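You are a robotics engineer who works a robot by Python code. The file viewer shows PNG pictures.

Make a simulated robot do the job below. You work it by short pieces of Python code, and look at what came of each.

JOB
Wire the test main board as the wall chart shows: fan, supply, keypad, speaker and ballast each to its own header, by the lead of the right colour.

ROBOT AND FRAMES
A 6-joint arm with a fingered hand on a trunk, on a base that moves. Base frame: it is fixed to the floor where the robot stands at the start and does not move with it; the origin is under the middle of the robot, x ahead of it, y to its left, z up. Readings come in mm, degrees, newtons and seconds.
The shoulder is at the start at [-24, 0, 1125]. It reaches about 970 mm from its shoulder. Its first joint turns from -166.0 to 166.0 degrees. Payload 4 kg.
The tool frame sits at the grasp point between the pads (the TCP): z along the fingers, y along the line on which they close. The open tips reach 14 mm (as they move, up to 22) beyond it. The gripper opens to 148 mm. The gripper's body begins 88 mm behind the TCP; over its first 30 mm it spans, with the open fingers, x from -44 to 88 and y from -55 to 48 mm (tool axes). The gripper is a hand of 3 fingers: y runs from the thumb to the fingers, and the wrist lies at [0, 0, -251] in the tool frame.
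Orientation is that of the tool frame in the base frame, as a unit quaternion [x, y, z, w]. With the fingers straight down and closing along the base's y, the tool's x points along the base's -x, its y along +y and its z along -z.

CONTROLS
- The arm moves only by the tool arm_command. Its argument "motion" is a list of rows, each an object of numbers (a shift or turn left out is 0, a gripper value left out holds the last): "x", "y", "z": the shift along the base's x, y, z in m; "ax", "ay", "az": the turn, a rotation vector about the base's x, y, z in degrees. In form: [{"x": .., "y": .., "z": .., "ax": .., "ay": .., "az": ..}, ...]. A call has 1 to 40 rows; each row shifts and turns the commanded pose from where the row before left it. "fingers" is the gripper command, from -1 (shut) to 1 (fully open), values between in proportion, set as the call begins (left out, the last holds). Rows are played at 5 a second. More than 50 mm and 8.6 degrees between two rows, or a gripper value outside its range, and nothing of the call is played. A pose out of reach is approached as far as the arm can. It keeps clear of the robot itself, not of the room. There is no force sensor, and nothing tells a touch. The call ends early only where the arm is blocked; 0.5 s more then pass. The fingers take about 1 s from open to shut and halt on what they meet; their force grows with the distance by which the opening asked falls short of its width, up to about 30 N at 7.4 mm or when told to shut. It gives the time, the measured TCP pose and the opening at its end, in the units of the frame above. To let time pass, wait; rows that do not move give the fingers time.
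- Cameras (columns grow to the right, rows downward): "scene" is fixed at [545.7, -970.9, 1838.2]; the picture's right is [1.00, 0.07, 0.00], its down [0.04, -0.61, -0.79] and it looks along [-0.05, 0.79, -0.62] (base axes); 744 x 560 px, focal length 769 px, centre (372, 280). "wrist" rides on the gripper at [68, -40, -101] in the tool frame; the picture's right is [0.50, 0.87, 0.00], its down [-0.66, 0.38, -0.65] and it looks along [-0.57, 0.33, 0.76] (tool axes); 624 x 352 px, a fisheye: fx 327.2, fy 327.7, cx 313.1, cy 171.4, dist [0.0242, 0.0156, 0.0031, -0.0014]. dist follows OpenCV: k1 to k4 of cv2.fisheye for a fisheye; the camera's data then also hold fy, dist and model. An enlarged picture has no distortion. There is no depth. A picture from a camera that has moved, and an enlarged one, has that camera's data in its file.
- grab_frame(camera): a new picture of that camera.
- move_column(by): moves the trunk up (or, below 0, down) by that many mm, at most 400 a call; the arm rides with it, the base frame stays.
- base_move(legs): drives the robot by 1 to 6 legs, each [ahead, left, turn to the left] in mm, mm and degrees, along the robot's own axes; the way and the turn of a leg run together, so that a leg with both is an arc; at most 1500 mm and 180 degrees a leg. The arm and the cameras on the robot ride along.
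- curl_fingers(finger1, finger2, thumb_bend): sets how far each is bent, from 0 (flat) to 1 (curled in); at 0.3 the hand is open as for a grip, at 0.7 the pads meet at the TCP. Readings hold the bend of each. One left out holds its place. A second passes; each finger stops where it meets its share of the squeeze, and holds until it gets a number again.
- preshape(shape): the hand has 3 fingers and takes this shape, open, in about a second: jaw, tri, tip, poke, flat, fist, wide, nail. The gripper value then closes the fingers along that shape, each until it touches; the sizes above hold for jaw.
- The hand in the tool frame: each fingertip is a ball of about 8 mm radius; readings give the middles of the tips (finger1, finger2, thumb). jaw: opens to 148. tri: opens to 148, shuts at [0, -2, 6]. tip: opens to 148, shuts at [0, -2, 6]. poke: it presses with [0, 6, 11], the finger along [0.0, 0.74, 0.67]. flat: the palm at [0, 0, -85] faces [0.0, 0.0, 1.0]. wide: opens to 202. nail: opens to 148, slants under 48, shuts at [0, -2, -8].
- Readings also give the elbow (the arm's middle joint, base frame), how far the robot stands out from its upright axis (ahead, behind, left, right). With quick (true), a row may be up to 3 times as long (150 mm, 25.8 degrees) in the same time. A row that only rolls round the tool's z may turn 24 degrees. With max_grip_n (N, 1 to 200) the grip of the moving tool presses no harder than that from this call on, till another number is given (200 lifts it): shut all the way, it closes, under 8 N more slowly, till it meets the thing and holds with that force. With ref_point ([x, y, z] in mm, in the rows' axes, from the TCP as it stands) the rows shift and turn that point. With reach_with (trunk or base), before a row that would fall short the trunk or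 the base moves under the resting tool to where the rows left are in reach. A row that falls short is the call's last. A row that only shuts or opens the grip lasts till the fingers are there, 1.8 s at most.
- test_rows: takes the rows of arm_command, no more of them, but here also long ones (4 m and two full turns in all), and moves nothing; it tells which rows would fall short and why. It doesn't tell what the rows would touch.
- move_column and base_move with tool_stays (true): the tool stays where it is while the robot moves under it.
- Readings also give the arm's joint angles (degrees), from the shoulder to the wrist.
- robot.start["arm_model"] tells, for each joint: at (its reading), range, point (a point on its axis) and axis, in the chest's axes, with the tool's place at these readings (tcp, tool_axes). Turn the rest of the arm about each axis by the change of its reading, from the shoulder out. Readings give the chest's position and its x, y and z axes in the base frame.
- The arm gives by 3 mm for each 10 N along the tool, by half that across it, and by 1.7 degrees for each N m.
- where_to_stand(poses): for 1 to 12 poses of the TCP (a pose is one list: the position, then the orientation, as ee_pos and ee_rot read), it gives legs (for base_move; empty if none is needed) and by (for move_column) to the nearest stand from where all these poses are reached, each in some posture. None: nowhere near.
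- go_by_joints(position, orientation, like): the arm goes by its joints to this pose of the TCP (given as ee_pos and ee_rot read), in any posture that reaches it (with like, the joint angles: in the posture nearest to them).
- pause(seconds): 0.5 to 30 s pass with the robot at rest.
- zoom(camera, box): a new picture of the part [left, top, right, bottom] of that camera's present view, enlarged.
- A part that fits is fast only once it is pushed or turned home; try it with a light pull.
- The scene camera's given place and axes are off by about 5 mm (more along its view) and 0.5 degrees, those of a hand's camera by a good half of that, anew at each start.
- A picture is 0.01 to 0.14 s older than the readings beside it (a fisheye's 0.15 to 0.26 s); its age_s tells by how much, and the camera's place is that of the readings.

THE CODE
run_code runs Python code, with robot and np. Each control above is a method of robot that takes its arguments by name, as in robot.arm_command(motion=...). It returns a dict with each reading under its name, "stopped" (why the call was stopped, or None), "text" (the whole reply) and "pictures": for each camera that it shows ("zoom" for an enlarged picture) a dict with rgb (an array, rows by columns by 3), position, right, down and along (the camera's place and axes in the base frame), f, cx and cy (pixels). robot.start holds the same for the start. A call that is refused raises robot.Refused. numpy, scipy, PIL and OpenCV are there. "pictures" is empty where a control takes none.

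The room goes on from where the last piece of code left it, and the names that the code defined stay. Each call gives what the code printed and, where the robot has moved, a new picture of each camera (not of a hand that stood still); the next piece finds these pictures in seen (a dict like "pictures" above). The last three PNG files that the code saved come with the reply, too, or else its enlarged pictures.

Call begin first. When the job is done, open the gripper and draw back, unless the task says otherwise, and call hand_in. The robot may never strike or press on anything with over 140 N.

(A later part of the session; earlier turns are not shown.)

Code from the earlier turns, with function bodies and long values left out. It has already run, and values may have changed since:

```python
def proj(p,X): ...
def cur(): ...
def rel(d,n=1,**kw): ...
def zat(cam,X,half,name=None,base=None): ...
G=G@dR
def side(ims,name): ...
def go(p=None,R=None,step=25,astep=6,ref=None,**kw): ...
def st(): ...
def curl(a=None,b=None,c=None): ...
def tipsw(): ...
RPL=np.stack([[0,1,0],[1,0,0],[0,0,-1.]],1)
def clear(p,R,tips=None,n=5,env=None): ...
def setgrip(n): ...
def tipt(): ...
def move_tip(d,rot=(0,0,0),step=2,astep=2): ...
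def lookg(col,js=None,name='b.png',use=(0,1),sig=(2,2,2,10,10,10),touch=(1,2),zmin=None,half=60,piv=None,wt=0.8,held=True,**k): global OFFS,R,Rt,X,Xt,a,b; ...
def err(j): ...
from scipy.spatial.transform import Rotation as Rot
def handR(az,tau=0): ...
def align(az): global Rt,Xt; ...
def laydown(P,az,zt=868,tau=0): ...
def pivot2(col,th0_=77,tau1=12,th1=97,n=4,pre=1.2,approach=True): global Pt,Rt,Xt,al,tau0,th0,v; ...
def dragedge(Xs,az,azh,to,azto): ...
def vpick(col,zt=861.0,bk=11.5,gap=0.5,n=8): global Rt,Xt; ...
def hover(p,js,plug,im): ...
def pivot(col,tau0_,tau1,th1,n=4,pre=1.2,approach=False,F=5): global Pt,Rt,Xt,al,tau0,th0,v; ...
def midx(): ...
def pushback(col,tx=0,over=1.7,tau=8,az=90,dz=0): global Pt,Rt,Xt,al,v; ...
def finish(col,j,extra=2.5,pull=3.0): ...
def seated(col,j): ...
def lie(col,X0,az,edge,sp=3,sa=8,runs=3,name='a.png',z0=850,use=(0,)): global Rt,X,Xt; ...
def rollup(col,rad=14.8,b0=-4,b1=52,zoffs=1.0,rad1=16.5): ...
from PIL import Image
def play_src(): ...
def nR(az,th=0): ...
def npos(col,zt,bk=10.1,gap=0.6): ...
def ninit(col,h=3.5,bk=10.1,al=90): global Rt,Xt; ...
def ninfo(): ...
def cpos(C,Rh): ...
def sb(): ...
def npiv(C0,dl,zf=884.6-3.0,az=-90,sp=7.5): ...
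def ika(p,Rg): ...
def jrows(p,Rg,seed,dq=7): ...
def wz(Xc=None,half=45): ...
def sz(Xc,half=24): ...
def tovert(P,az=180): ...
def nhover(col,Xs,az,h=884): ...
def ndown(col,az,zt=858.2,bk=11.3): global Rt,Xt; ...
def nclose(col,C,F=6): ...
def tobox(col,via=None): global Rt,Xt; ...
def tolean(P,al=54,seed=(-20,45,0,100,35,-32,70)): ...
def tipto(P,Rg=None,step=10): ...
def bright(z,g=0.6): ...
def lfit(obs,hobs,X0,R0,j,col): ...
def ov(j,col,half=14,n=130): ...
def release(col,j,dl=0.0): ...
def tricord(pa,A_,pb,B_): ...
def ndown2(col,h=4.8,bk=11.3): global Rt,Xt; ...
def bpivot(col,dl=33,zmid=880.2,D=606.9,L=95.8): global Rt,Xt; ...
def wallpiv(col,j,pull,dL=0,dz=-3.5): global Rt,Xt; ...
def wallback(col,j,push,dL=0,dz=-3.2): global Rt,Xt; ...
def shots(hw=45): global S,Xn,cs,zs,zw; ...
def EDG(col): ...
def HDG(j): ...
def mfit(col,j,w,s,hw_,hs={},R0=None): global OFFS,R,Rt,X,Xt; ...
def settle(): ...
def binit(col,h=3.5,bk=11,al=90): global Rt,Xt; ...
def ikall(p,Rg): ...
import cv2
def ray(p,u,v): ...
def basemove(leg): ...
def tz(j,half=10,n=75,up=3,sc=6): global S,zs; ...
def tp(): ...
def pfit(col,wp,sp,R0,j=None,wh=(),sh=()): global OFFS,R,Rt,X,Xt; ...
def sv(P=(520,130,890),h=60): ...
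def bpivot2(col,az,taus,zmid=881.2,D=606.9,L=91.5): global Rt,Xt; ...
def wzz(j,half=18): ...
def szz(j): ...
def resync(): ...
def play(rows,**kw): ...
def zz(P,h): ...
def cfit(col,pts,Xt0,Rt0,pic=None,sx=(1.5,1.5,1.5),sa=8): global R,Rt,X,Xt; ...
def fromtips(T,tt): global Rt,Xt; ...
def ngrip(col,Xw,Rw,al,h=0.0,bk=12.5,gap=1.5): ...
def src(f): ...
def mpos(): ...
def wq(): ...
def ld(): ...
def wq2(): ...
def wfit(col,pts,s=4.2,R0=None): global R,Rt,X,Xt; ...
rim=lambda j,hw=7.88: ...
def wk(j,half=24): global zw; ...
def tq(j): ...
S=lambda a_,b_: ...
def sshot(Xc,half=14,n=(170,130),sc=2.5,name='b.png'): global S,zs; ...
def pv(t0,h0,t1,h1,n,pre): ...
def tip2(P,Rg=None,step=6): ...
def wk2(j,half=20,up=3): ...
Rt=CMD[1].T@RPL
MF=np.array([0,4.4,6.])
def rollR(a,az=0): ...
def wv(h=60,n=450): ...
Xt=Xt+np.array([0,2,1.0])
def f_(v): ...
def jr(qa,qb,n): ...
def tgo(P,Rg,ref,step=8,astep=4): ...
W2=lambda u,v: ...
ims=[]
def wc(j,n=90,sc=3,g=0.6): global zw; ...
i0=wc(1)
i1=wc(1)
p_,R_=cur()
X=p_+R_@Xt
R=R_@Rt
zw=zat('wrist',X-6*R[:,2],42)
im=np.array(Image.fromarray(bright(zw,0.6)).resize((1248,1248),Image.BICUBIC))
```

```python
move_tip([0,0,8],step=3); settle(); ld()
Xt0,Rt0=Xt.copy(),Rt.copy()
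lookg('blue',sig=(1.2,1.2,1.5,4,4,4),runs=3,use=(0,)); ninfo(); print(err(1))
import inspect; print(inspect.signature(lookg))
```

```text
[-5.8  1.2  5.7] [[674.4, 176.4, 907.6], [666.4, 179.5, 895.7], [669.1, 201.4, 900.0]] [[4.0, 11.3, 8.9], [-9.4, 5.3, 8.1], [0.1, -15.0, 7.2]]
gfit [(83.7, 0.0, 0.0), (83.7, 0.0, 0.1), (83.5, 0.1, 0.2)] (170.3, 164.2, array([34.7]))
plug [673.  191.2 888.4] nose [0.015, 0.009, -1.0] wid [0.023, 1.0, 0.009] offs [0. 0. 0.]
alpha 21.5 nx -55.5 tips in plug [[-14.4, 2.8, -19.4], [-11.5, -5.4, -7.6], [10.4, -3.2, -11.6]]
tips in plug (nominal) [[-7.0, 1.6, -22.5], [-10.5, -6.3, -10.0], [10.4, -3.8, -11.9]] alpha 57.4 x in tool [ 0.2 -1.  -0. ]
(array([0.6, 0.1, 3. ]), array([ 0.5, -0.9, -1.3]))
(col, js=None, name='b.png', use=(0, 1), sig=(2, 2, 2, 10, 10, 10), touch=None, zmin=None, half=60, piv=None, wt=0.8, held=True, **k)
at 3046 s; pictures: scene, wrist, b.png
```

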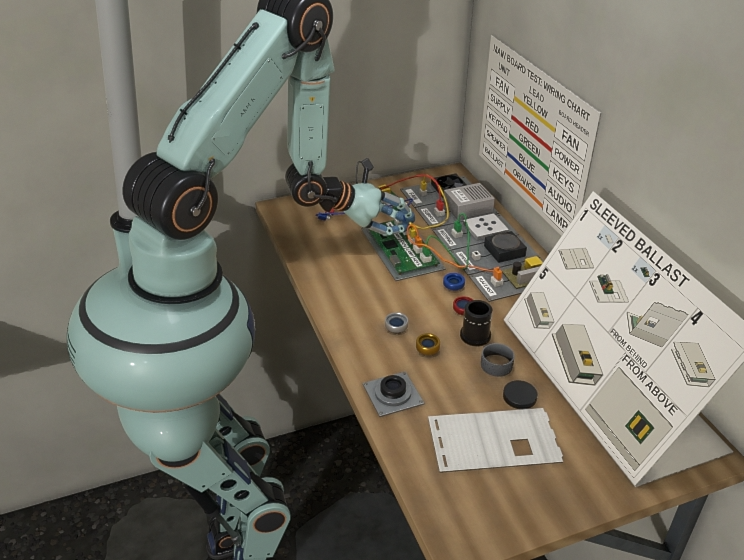

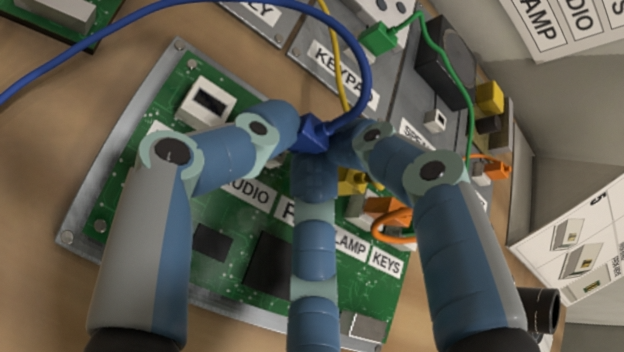

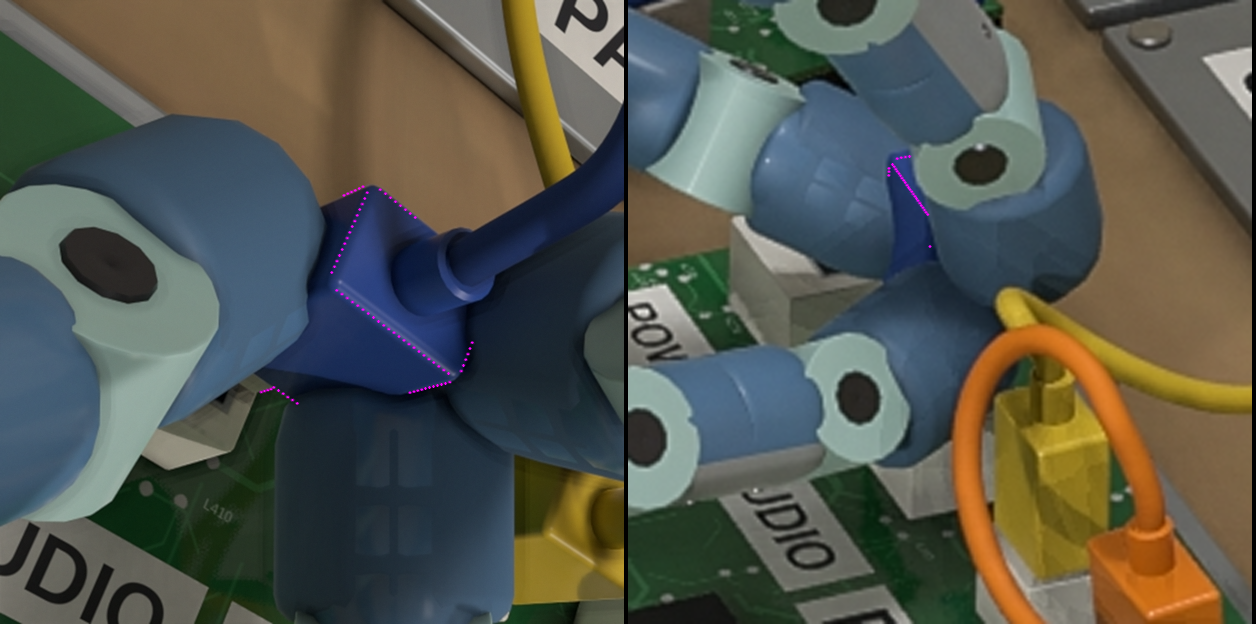

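```python
move_tip([-0.6,0.0,-2],rot=(-0.5,0.9,1.8)); settle(); ims=[cv2.resize(wc(1),(400,400))]; ld()
for k in range(2):
    move_tip([0,0,-1.8]); settle(); ims.append(cv2.resize(wc(1),(400,400))); ld(); p_,R_=cur(); print((p_+R_@tipt()-G[1]).round(1))
side(ims,'a.png')
```

```text
[-4.7  1.3  4.1] [[675.8, 176.8, 904.2], [667.6, 179.5, 892.3], [669.7, 201.5, 896.3]] [[4.0, 11.3, 8.9], [-9.4, 5.3, 8.1], [0.1, -15.0, 7.2]]
[-5.   1.7  5.6] [[675.5, 177.2, 903.9], [667.2, 179.9, 892.0], [669.4, 201.9, 896.0]] [[4.0, 11.3, 8.9], [-9.4, 5.3, 8.1], [0.1, -15.0, 7.2]]
[ 0.1  0.3 -1. ]
[-4.   1.1  4.7] [[676.5, 176.6, 901.2], [668.4, 178.7, 889.7], [670.4, 201.3, 893.3]] [[4.0, 11.3, 8.9], [-9.2, 6.0, 8.0], [0.1, -15.0, 7.2]]
[ 1.2 -0.3 -3.7]
at 3049 s; pictures: scene, wrist, a.png
```

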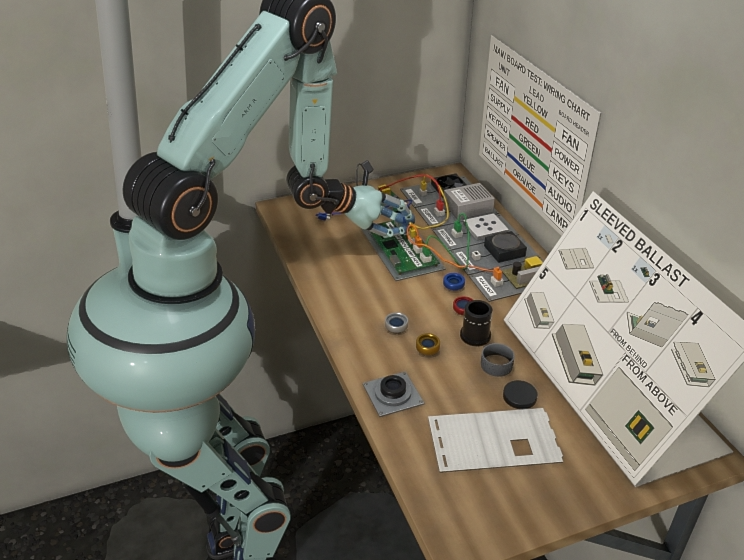

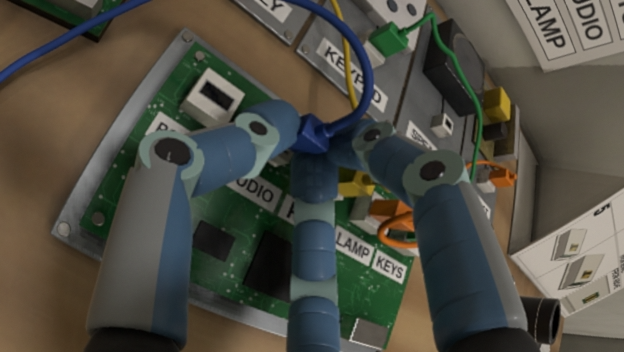

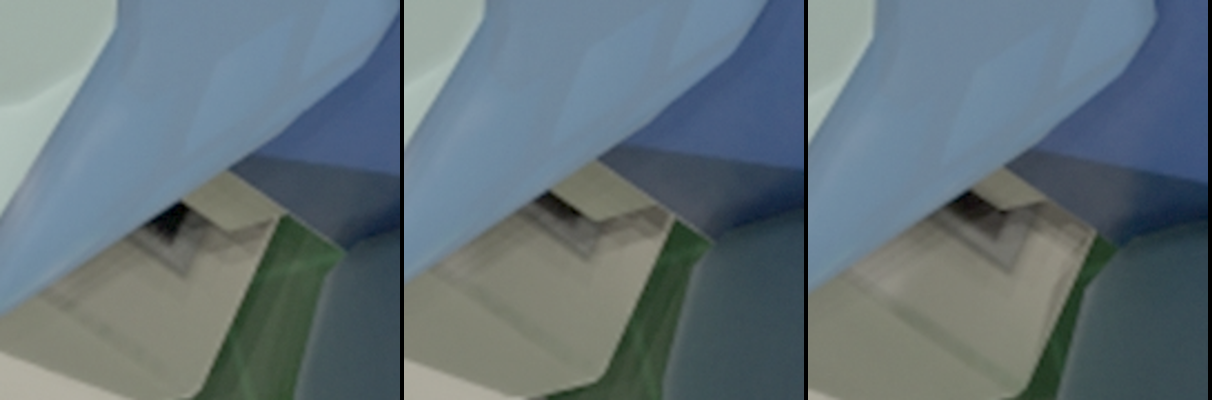

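```python
ims=[]
for k in range(3):
    move_tip([-0.4 if k==0 else 0,0.6 if k==0 else 0,-1.3]); settle(); ims.append(cv2.resize(wc(1),(400,400))); ld(); p_,R_=cur(); print((p_+R_@tipt()-G[1]).round(1))
side(ims,'a.png'); Image.fromarray(wv(45,600)).save('b.png')
```

```text
[-6.1  1.1  4.2] [[674.0, 177.1, 899.4], [665.9, 179.3, 887.9], [668.0, 201.9, 891.5]] [[4.0, 11.3, 8.9], [-9.2, 6.0, 8.0], [0.1, -15.0, 7.2]]
[-1.3  0.3 -5.5]
[-5.7  1.7  5.6] [[674.4, 177.7, 899.5], [666.3, 179.9, 888.0], [668.3, 202.5, 891.6]] [[4.0, 11.3, 8.9], [-9.2, 6.0, 8.0], [0.1, -15.0, 7.2]]
[-0.9  0.9 -5.4]
[-5.9  1.7  6.6] [[674.2, 177.7, 899.2], [666.1, 179.8, 887.7], [668.1, 202.4, 891.3]] [[4.0, 11.3, 8.9], [-9.2, 6.0, 8.0], [0.1, -15.0, 7.2]]
[-1.1  0.9 -5.7]
at 3052 s; pictures: scene, wrist, a.png, b.png
```

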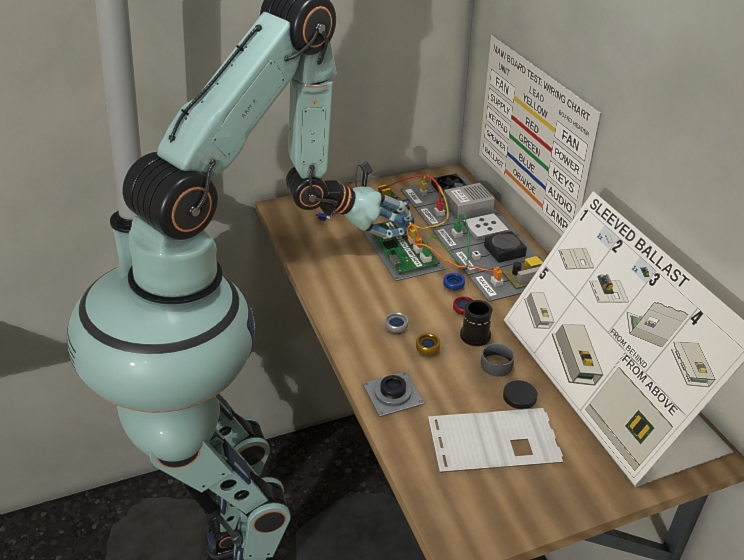

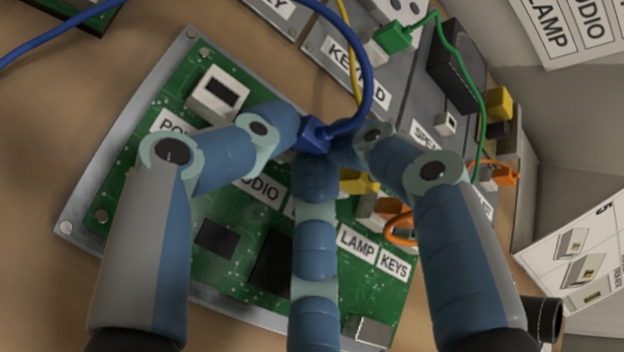

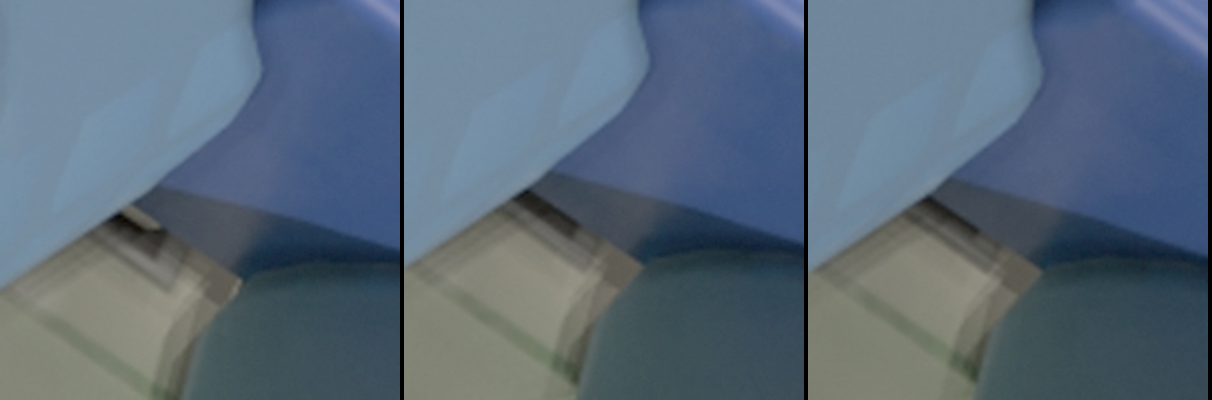

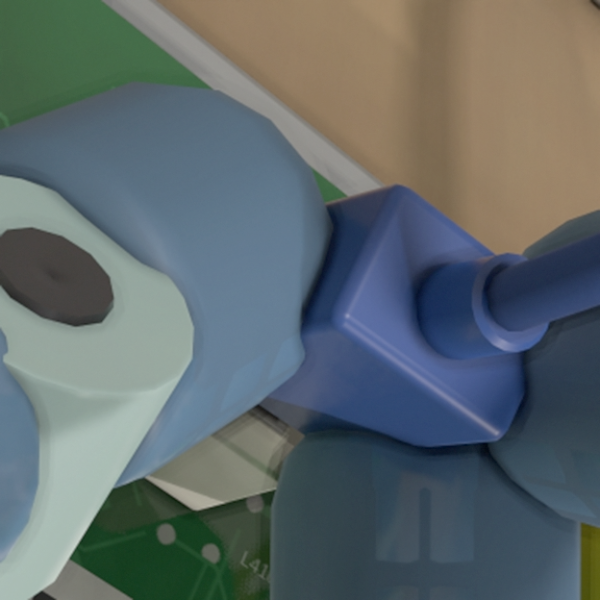

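```python
lookg('blue',sig=(1.5,1.5,2,6,4,4),runs=3); ninfo(); print(err(1)); Image.fromarray(tq(1)).resize((700,700)).save('a.png')
```

```text
gfit [(101.0, 0.0, 0.0), (100.1, 0.7, 2.6), (98.8, 0.8, 2.8)] (172.9, 166.6, array([34.6, 16.7]))
plug [671.6 192.5 881.5] nose [0.093, 0.025, -0.995] wid [-0.047, 0.999, 0.021] offs [-0.1  0.1  0.1]
alpha 20.5 nx -50.1 tips in plug [[-15.2, 4.0, -17.0], [-13.0, -5.0, -6.2], [9.6, -1.7, -9.1]]
tips in plug (nominal) [[-7.8, 3.4, -20.0], [-11.2, -5.7, -8.4], [9.6, -2.3, -9.4]] alpha 51.9 x in tool [ 0.2 -1.  -0.1]
(array([-0.2,  1.7, -3.8]), array([ 1.3, -5.4,  2.6]))
at 3052 s; pictures: b.png, a.png
```

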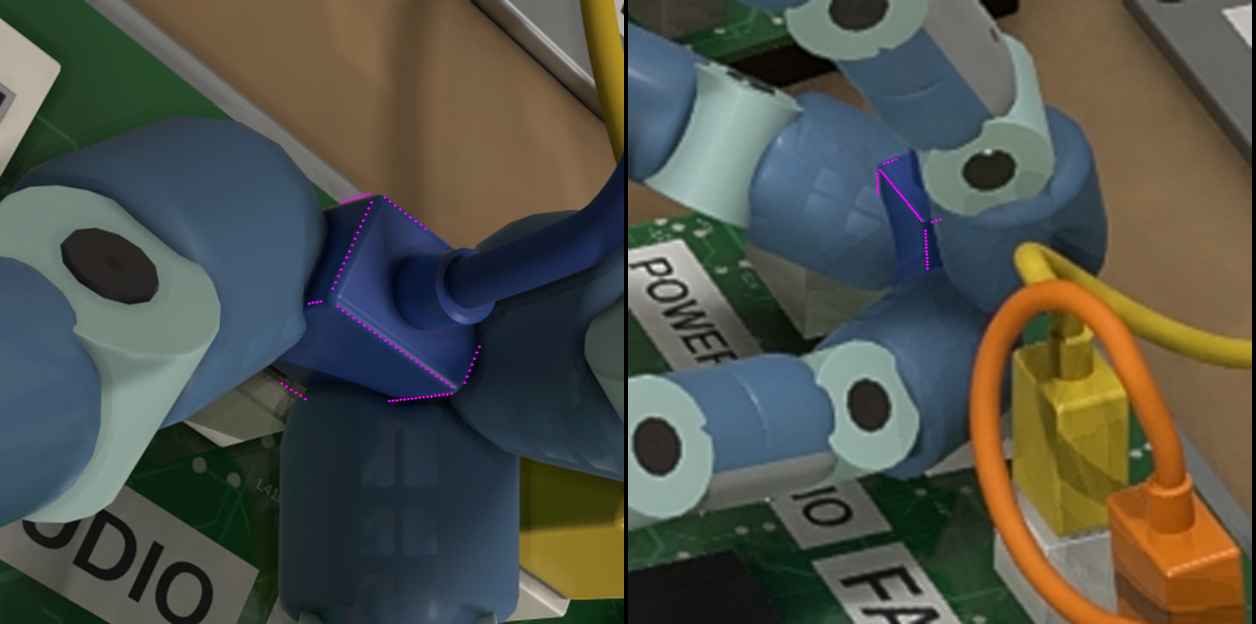

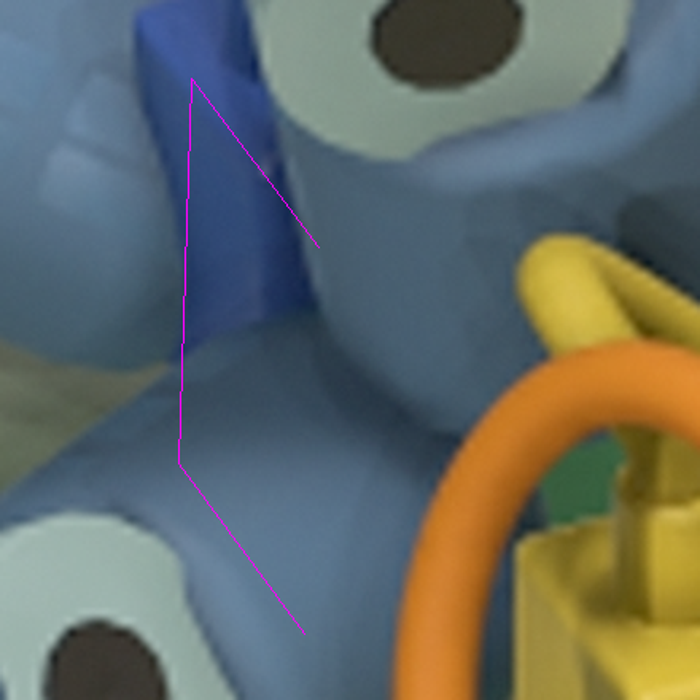

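```python
ims=[]
for d_ in ([1.3,-0.3,-0.3],[1.2,0,-0.8],[0,0,-1.2]):
    rel(d_); settle(); ld(); ims.append(tq(1))
side(ims,'a.png'); Image.fromarray(wv(45,600)).save('b.png')
```

```text
[-6.8  1.3  5.7] [[675.3, 177.9, 899.6], [666.7, 179.5, 888.0], [668.6, 201.8, 890.2]] [[5.8, 10.9, 8.6], [-7.8, 6.1, 7.3], [0.1, -15.0, 7.2]]
[-6.   1.6  5.1] [[677.2, 178.3, 898.1], [668.6, 180.0, 887.0], [670.3, 201.2, 888.9]] [[5.8, 10.9, 8.6], [-7.4, 6.0, 7.1], [0.0, -14.1, 7.0]]
[-6.4  1.3  5.9] [[676.8, 177.9, 897.8], [668.3, 179.6, 886.6], [670.0, 200.9, 888.6]] [[5.8, 10.9, 8.6], [-7.4, 6.0, 7.1], [0.0, -14.1, 7.0]]
at 3056 s; pictures: scene, wrist, a.png, b.png
```

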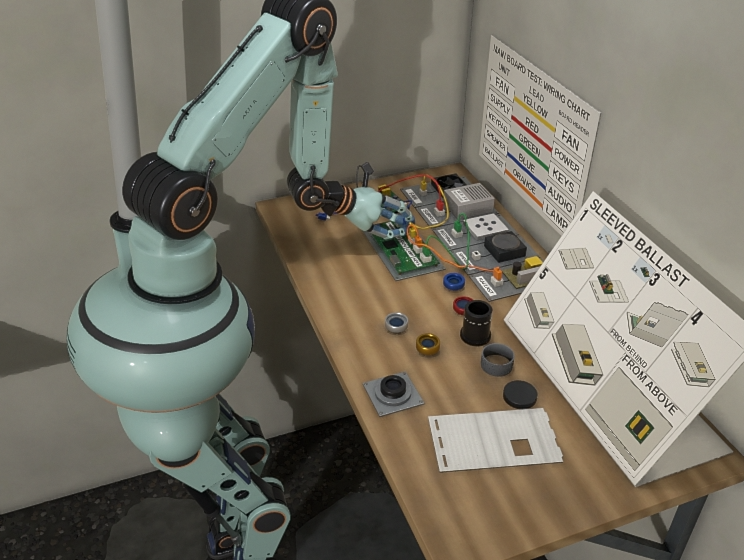

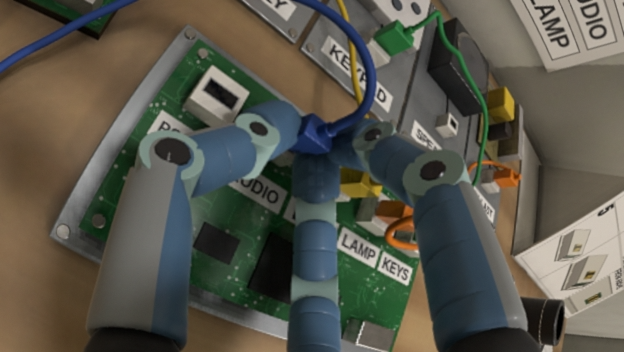

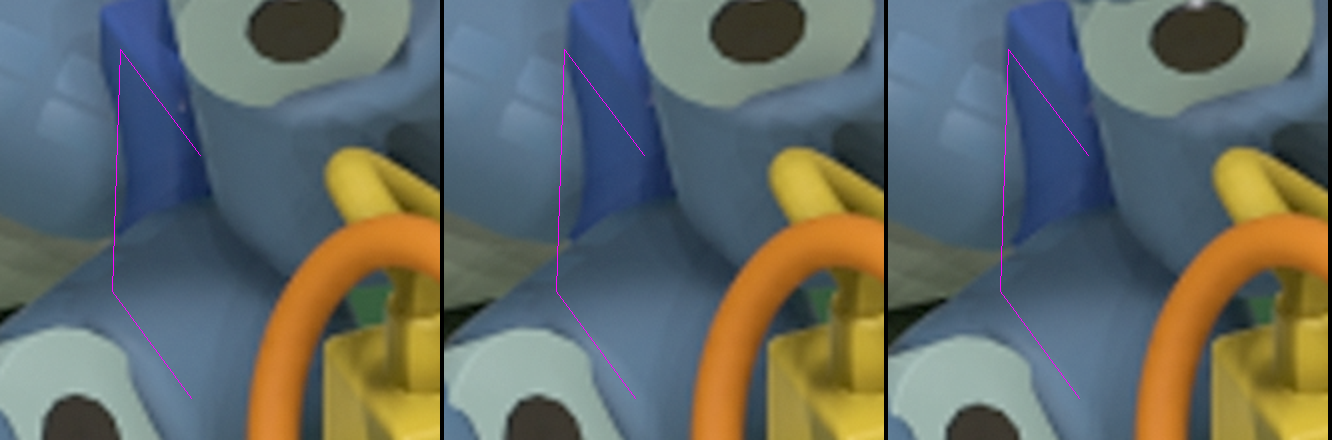

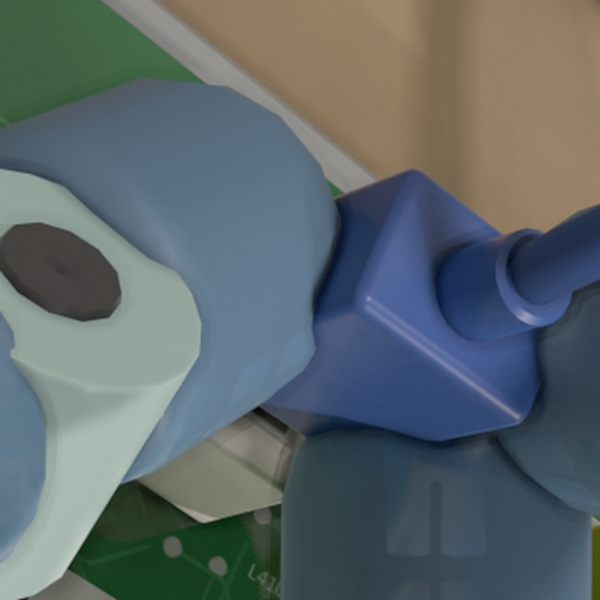

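```python
ims=[]
rel([0,-1.2,1.8],max_grip_n=9); settle(); ld(); ims.append(tq(1))
rel([0,-1.3,0],max_grip_n=4); settle(); ld(); ims.append(tq(1))
curl(0.66,0.675,0.60); settle(); ld(); ims.append(tq(1))
side(ims,'a.png'); Image.fromarray(wv(45,600)).save('b.png')
```

```text
[-5.5  3.3  5.6] [[676.9, 177.7, 898.4], [669.0, 180.6, 885.8], [670.8, 201.7, 890.1]] [[4.4, 11.6, 8.3], [-9.3, 5.3, 8.2], [0.0, -14.1, 7.0]]
[-7.   1.6  5.8] [[675.4, 174.7, 898.6], [667.6, 177.7, 886.0], [669.6, 199.5, 890.5]] [[4.4, 11.6, 8.3], [-9.3, 5.3, 8.2], [0.5, -14.8, 7.1]]
[-4.6  2.3  5. ] [[682.5, 181.3, 906.0], [668.3, 176.0, 882.5], [671.1, 210.7, 886.6]] [[15.0, 8.1, 7.9], [-13.0, 6.8, 8.3], [0.0, -25.8, 7.7]]
at 3060 s; pictures: scene, wrist, a.png, b.png
```

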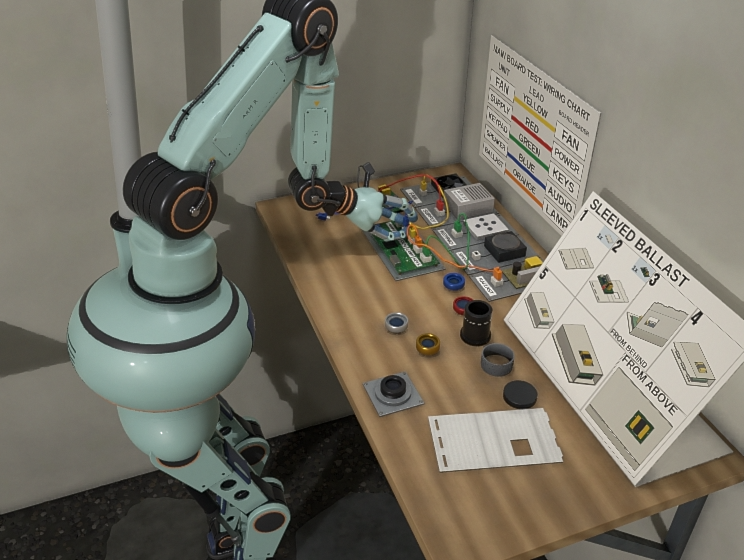

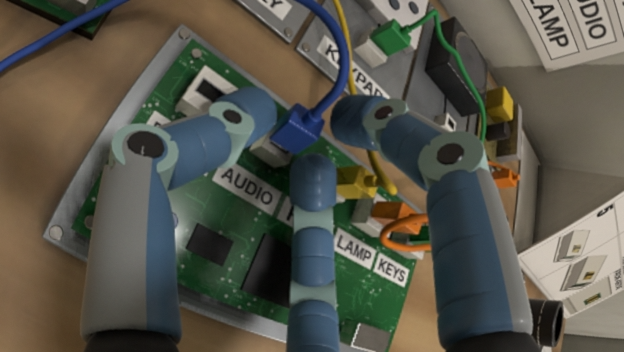

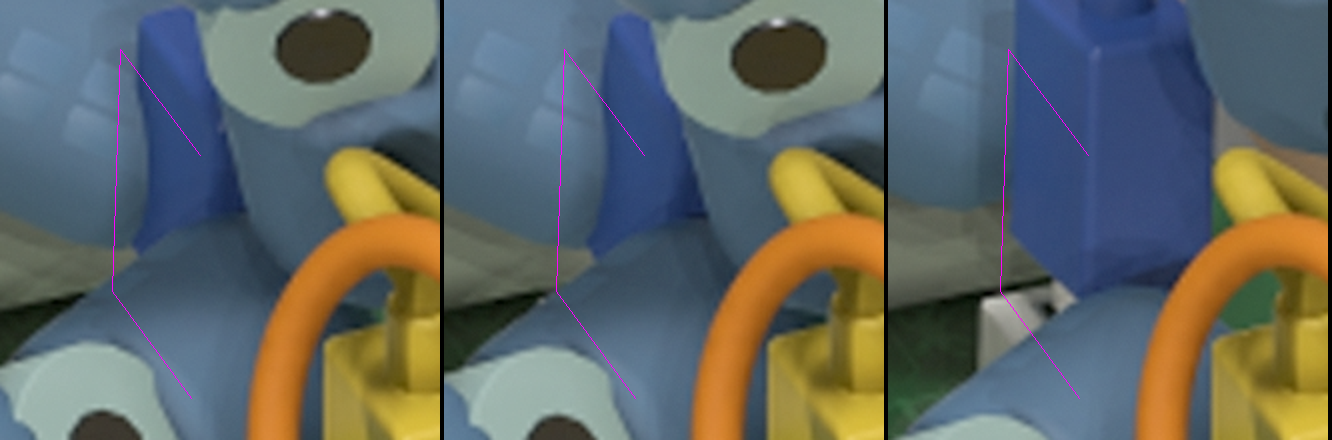

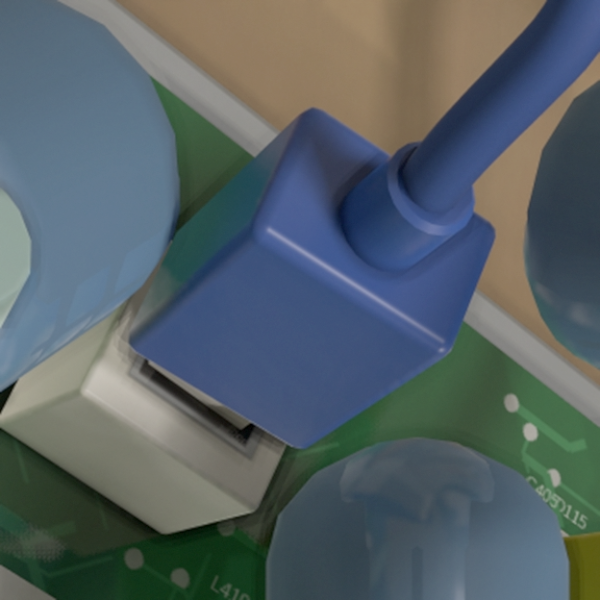

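```python
Rw=Rot.from_rotvec(np.radians([-14,-7,0])).as_matrix()@RPL; Xw=G[1]+[0.8,1.2,6.5]
Rw=Rot.from_rotvec(np.radians([-14,7,0])).as_matrix()@RPL; print(Rw[:,2])
p_,R_=cur(); Xt=(Xw-p_)@R_; Rt=R_.T@Rw
lookg('blue',sig=(1.5,1.5,1.5,6,6,6),runs=3,held=False); ninfo(); print(err(1)); print(((tipsw()-X)@R).round(1))
```

```text
[-0.1 -0.2 -1. ]
gfit [(213.4, 0.0, 0.0), (210.4, 0.9, 1.6), (208.3, 1.5, 4.9)] (463.8, 453.8, array([42.1, 37.7]))
plug [672.9 191.7 881.7] nose [-0.084, -0.253, -0.964] wid [0.076, 0.963, -0.259] offs [ 0.  -0.1 -0.2]
alpha -4.3 nx -63.7 tips in plug [[-16.2, 9.3, -21.5], [-16.3, -2.9, 3.8], [16.3, -3.6, -9.3]]
tips in plug (nominal) [[-13.6, 3.8, -15.8], [-14.3, -2.9, -2.2], [16.1, -4.7, -9.8]] alpha 63.8 x in tool [ 0.1 -1.   0.2]
(array([-0.3, -1.6, -3.6]), array([-14.9,   4.2,  -5. ]))
[[-15.6   9.1 -21.7]
 [-15.7  -3.1   3.6]
 [ 16.9  -3.9  -9.4]]
at 3060 s; pictures: b.png
```

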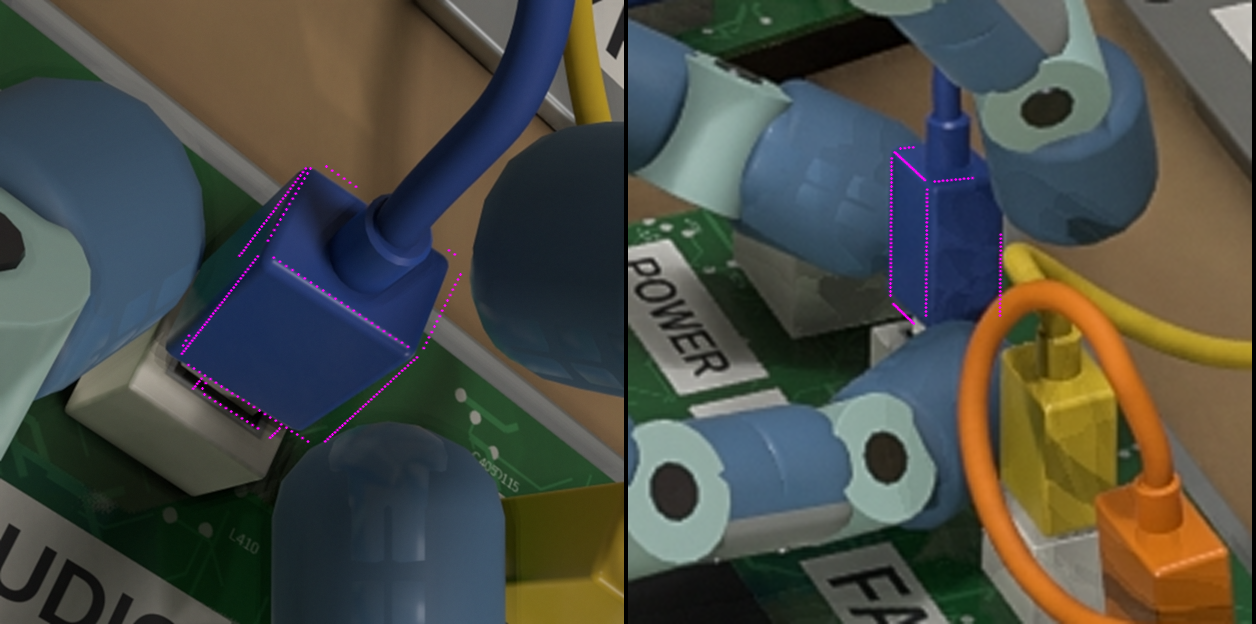

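```python
O3=np.array([-5.6,2.0,5.3]); Rg=handR(180,57)
p_,R_=cur(); print(p_+R_@MF)
go(np.array([672.3,176.3,893.0])-O3,Rg,ref=MF,step=2.5,astep=3); settle(); ld(); ims=[tq(1)]
setgrip(6); curl(0.70,0.70,None); settle(); ld(); ims.append(tq(1)); i0=wv(45,600)
side(ims,'a.png'); Image.fromarray(i0).save('b.png')
```

```text
[672.8 181.4 893.9]
[-5.3  0.6  5.5] [[682.3, 171.2, 904.9], [665.8, 171.4, 883.1], [673.3, 206.2, 892.5]] [[15.0, 8.1, 7.9], [-12.3, 7.7, 5.8], [-0.1, -27.0, 6.8]]
[-5.3  0.6  5.5] [[677.2, 175.8, 900.1], [668.8, 175.3, 887.7], [673.0, 205.2, 893.1]] [[8.2, 3.5, 6.1], [-6.8, 3.9, 5.8], [0.3, -26.0, 6.2]]
at 3064 s; pictures: scene, wrist, a.png, b.png
```

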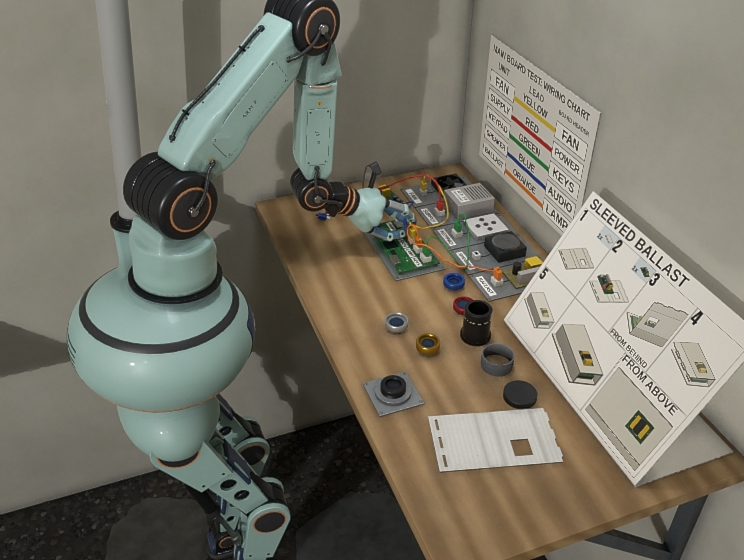

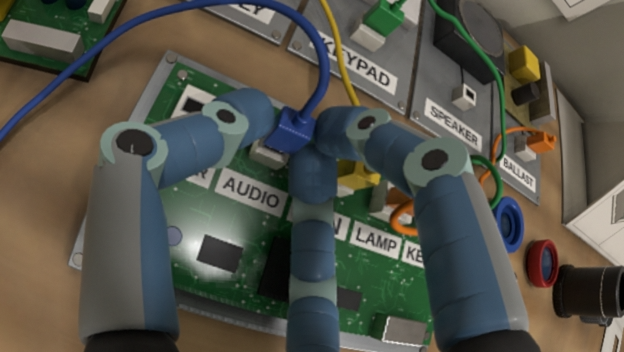

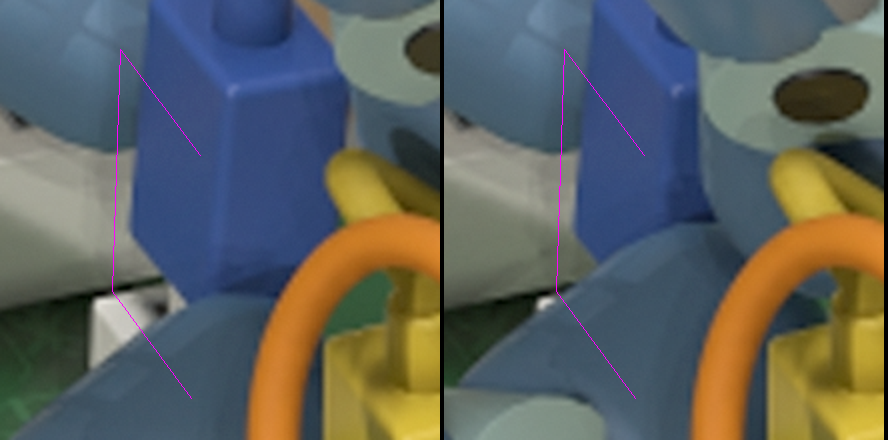

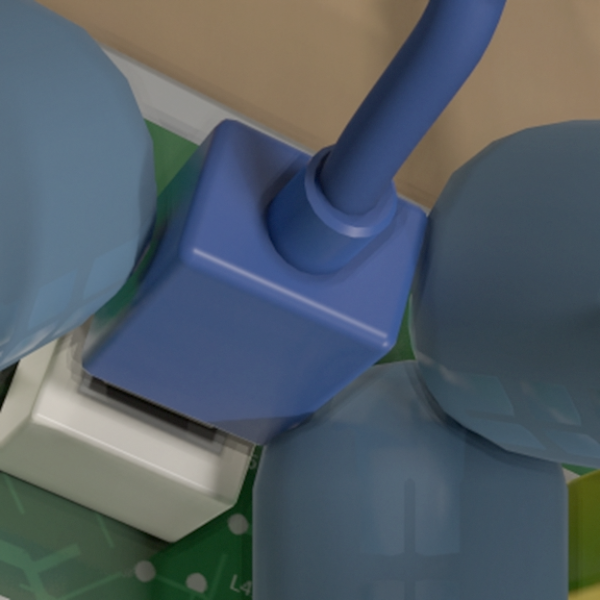

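```python
rel([0.8,1.2,-0.5]); curl(None,None,0.75); settle(); ld(); ims=[tq(1)]
setgrip(18); rel([0,1.0,0]); curl(None,None,0.75); settle(); ld(); ims.append(tq(1)); side(ims,'a.png')
Rw=Rot.from_rotvec(np.radians([0,5,0])).as_matrix()@RPL; Xw=G[1]+[0.6,0,5]
p_,R_=cur(); Xt=(Xw-p_)@R_; Rt=R_.T@Rw
lookg('blue',sig=(1.5,1.5,1.5,5,5,5),runs=3); ninfo(); print(err(1))
```

```text
[-6.3  2.1  5.4] [[676.3, 177.9, 898.7], [667.7, 176.6, 886.0], [672.1, 204.7, 891.4]] [[7.2, 4.1, 6.1], [-8.2, 5.3, 5.7], [-1.1, -22.7, 6.3]]
[-5.5  1.2  5.7] [[678.7, 179.2, 898.8], [668.6, 177.2, 889.1], [675.2, 204.2, 890.3]] [[7.9, 2.9, 7.5], [-5.8, 4.8, 4.3], [-1.0, -22.2, 9.0]]
gfit [(133.1, 0.0, 0.0), (131.8, 0.0, 0.3), (129.3, 0.3, 1.3)] (243.9, 230.5, array([44.8, 20.4]))
plug [672.9 192.  881.4] nose [-0.182, -0.028, -0.983] wid [0.095, 0.994, -0.046] offs [ 0.1 -0.1 -0.1]
alpha -2.7 nx -67.9 tips in plug [[-13.5, 4.0, -18.0], [-15.9, -3.9, -6.5], [11.5, -0.4, -9.7]]
tips in plug (nominal) [[-15.4, 2.7, -18.3], [-15.7, -3.0, -4.2], [11.3, -2.3, -11.5]] alpha 67.9 x in tool [ 0.  -1.   0.1]
(array([-1. ,  0.6, -4. ]), array([-2.1, 10.4, -5.7]))
at 3070 s; pictures: scene, wrist, a.png, b.png
```

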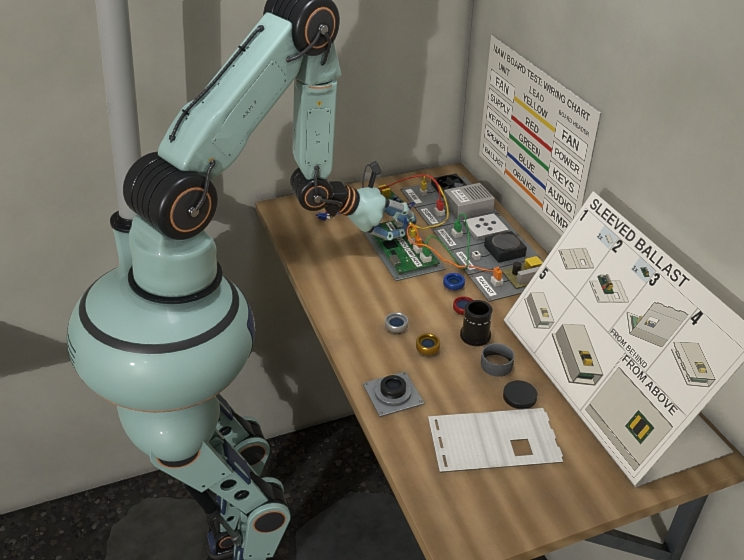

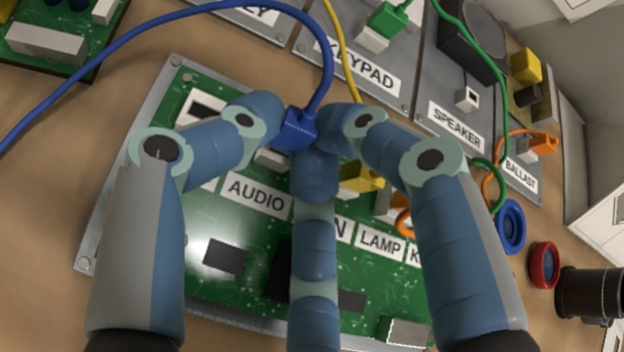

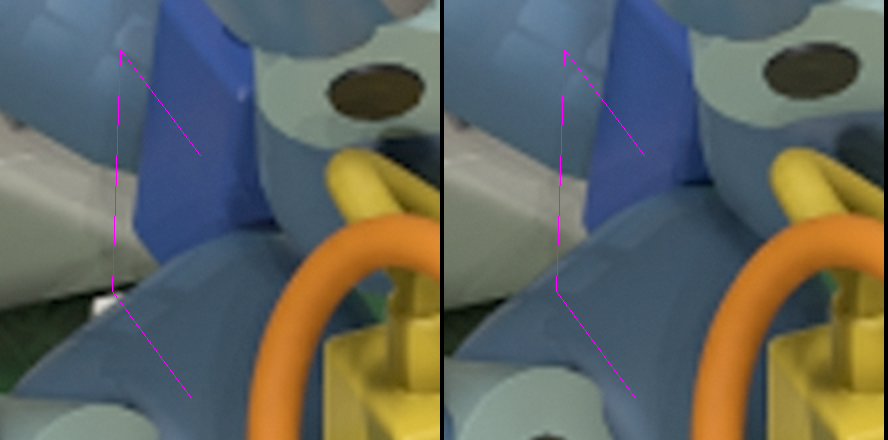

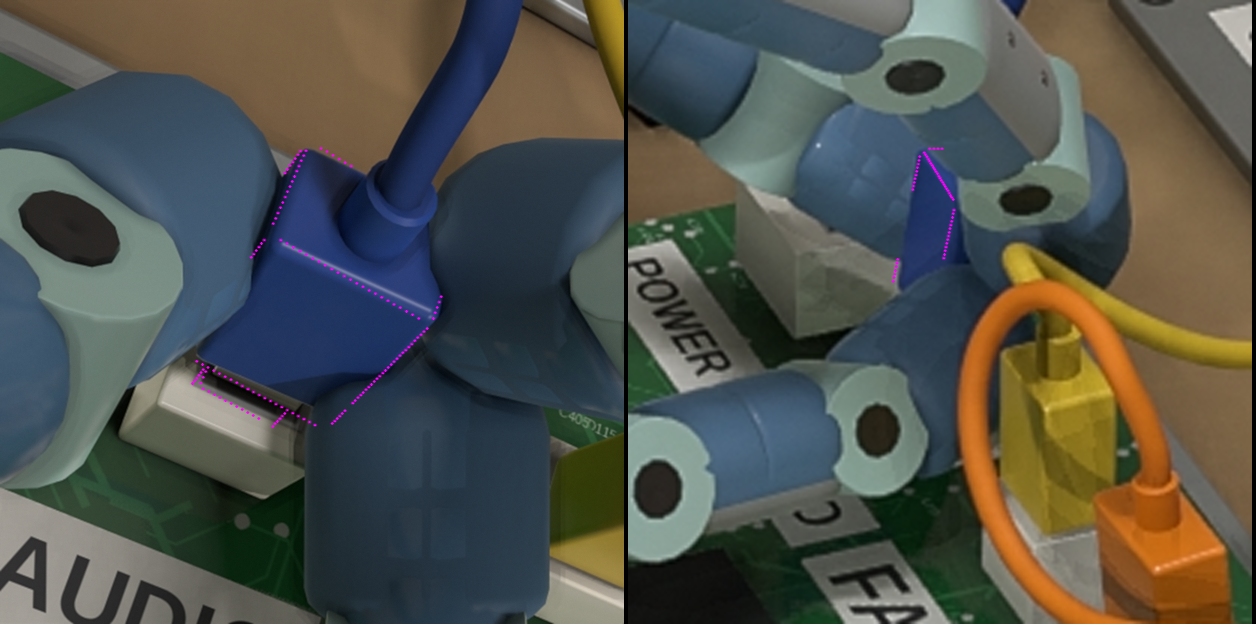

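```python
ims=[]
move_tip([0,0,0],rot=(1.0,-5.5,1.5)); settle(); ld(); ims.append(tq(1))
rel([-1.3,0,-1.0]); settle(); ld(); ims.append(tq(1))
rel([0,0,-1.5]); settle(); ld(); ims.append(tq(1))
side(ims,'a.png'); Image.fromarray(wv(45,600)).save('b.png'); p_,R_=cur(); print(clear(p_+[0,0,-5],R_,n=6))
```

```text
[-6.   2.6  4.1] [[676.1, 180.3, 898.7], [668.1, 178.8, 886.4], [673.6, 204.2, 889.9]] [[8.9, 2.9, 6.9], [-5.7, 4.3, 5.4], [0.1, -21.0, 9.4]]
[-4.9  1.4  4.7] [[675.7, 180.1, 899.7], [666.7, 179.3, 887.1], [673.1, 205.4, 889.6]] [[10.0, 2.0, 6.1], [-5.3, 2.6, 3.9], [0.1, -23.3, 9.2]]
[-6.2  1.9  7.1] [[674.3, 180.6, 900.6], [665.8, 179.3, 889.1], [671.8, 205.9, 890.6]] [[10.0, 2.0, 6.1], [-4.1, 3.1, 3.7], [0.1, -23.3, 9.2]]
[('f2.2', 'pcb', -1.6), ('f2.1', 'pcb', -0.9), ('f2.0', 'h1', -0.5), ('f3.0', 'h1', 2.5), ('f3.0', 'h0', 3.1), ('f2.0', 'pcb', 5.3)]
at 3074 s; pictures: scene, wrist, a.png, b.png
```

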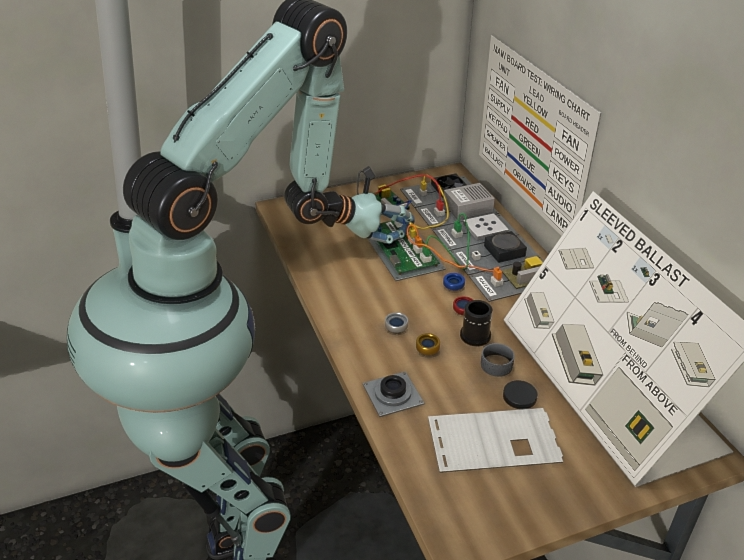

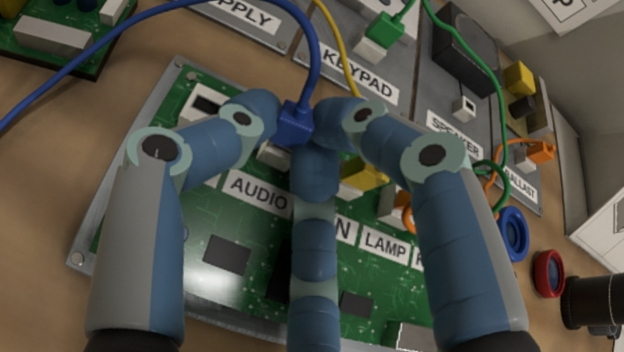

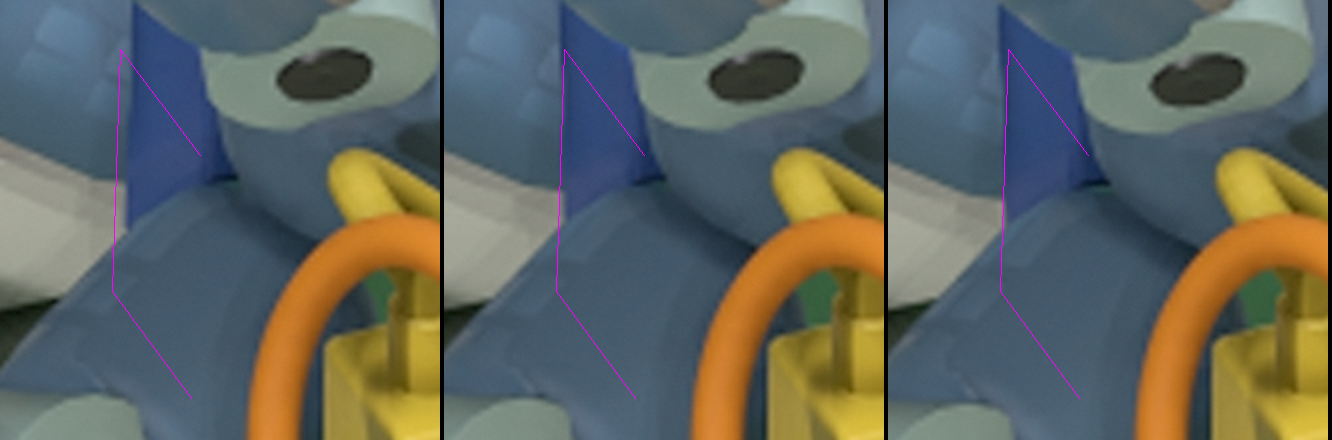

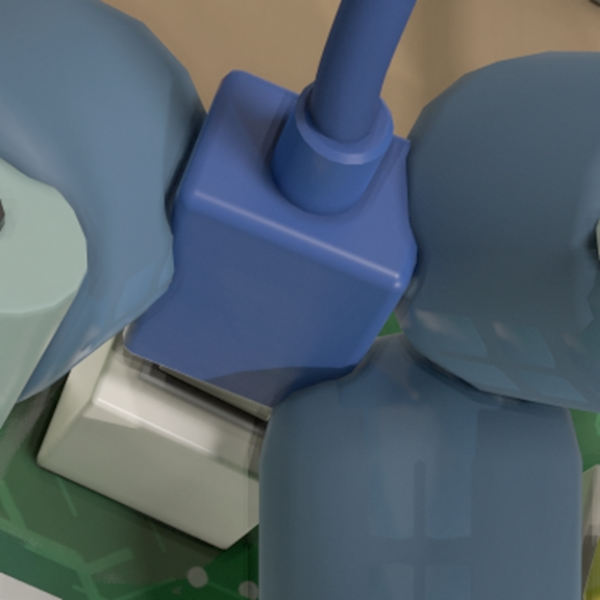

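```python
ims=[]
for d_ in ([0.5,0,-1.5],[0.6,0,-1.3],[-0.8,0,-1.2]):
    rel(d_); settle(); ld(); ims.append(tq(1))
side(ims,'a.png'); Image.fromarray(wv(45,600)).save('b.png')
```

```text
[-5.6  2.8  6.5] [[677.0, 179.3, 896.7], [667.4, 178.9, 878.9], [671.8, 202.6, 888.7]] [[9.1, 4.2, 8.3], [-11.1, 4.4, 7.9], [-0.1, -19.2, 7.9]]
[-5.2  1.9  6. ] [[675.7, 178.6, 894.5], [668.5, 178.0, 877.1], [672.8, 201.8, 886.9]] [[7.7, 4.0, 6.4], [-11.1, 4.4, 7.9], [-0.1, -19.2, 7.9]]
[-4.7  2.3  6.7] [[675.9, 180.7, 895.0], [668.8, 178.1, 878.1], [672.6, 204.0, 886.6]] [[8.8, 2.3, 6.4], [-9.5, 4.7, 7.8], [0.1, -21.1, 8.0]]
at 3079 s; pictures: scene, wrist, a.png, b.png
```

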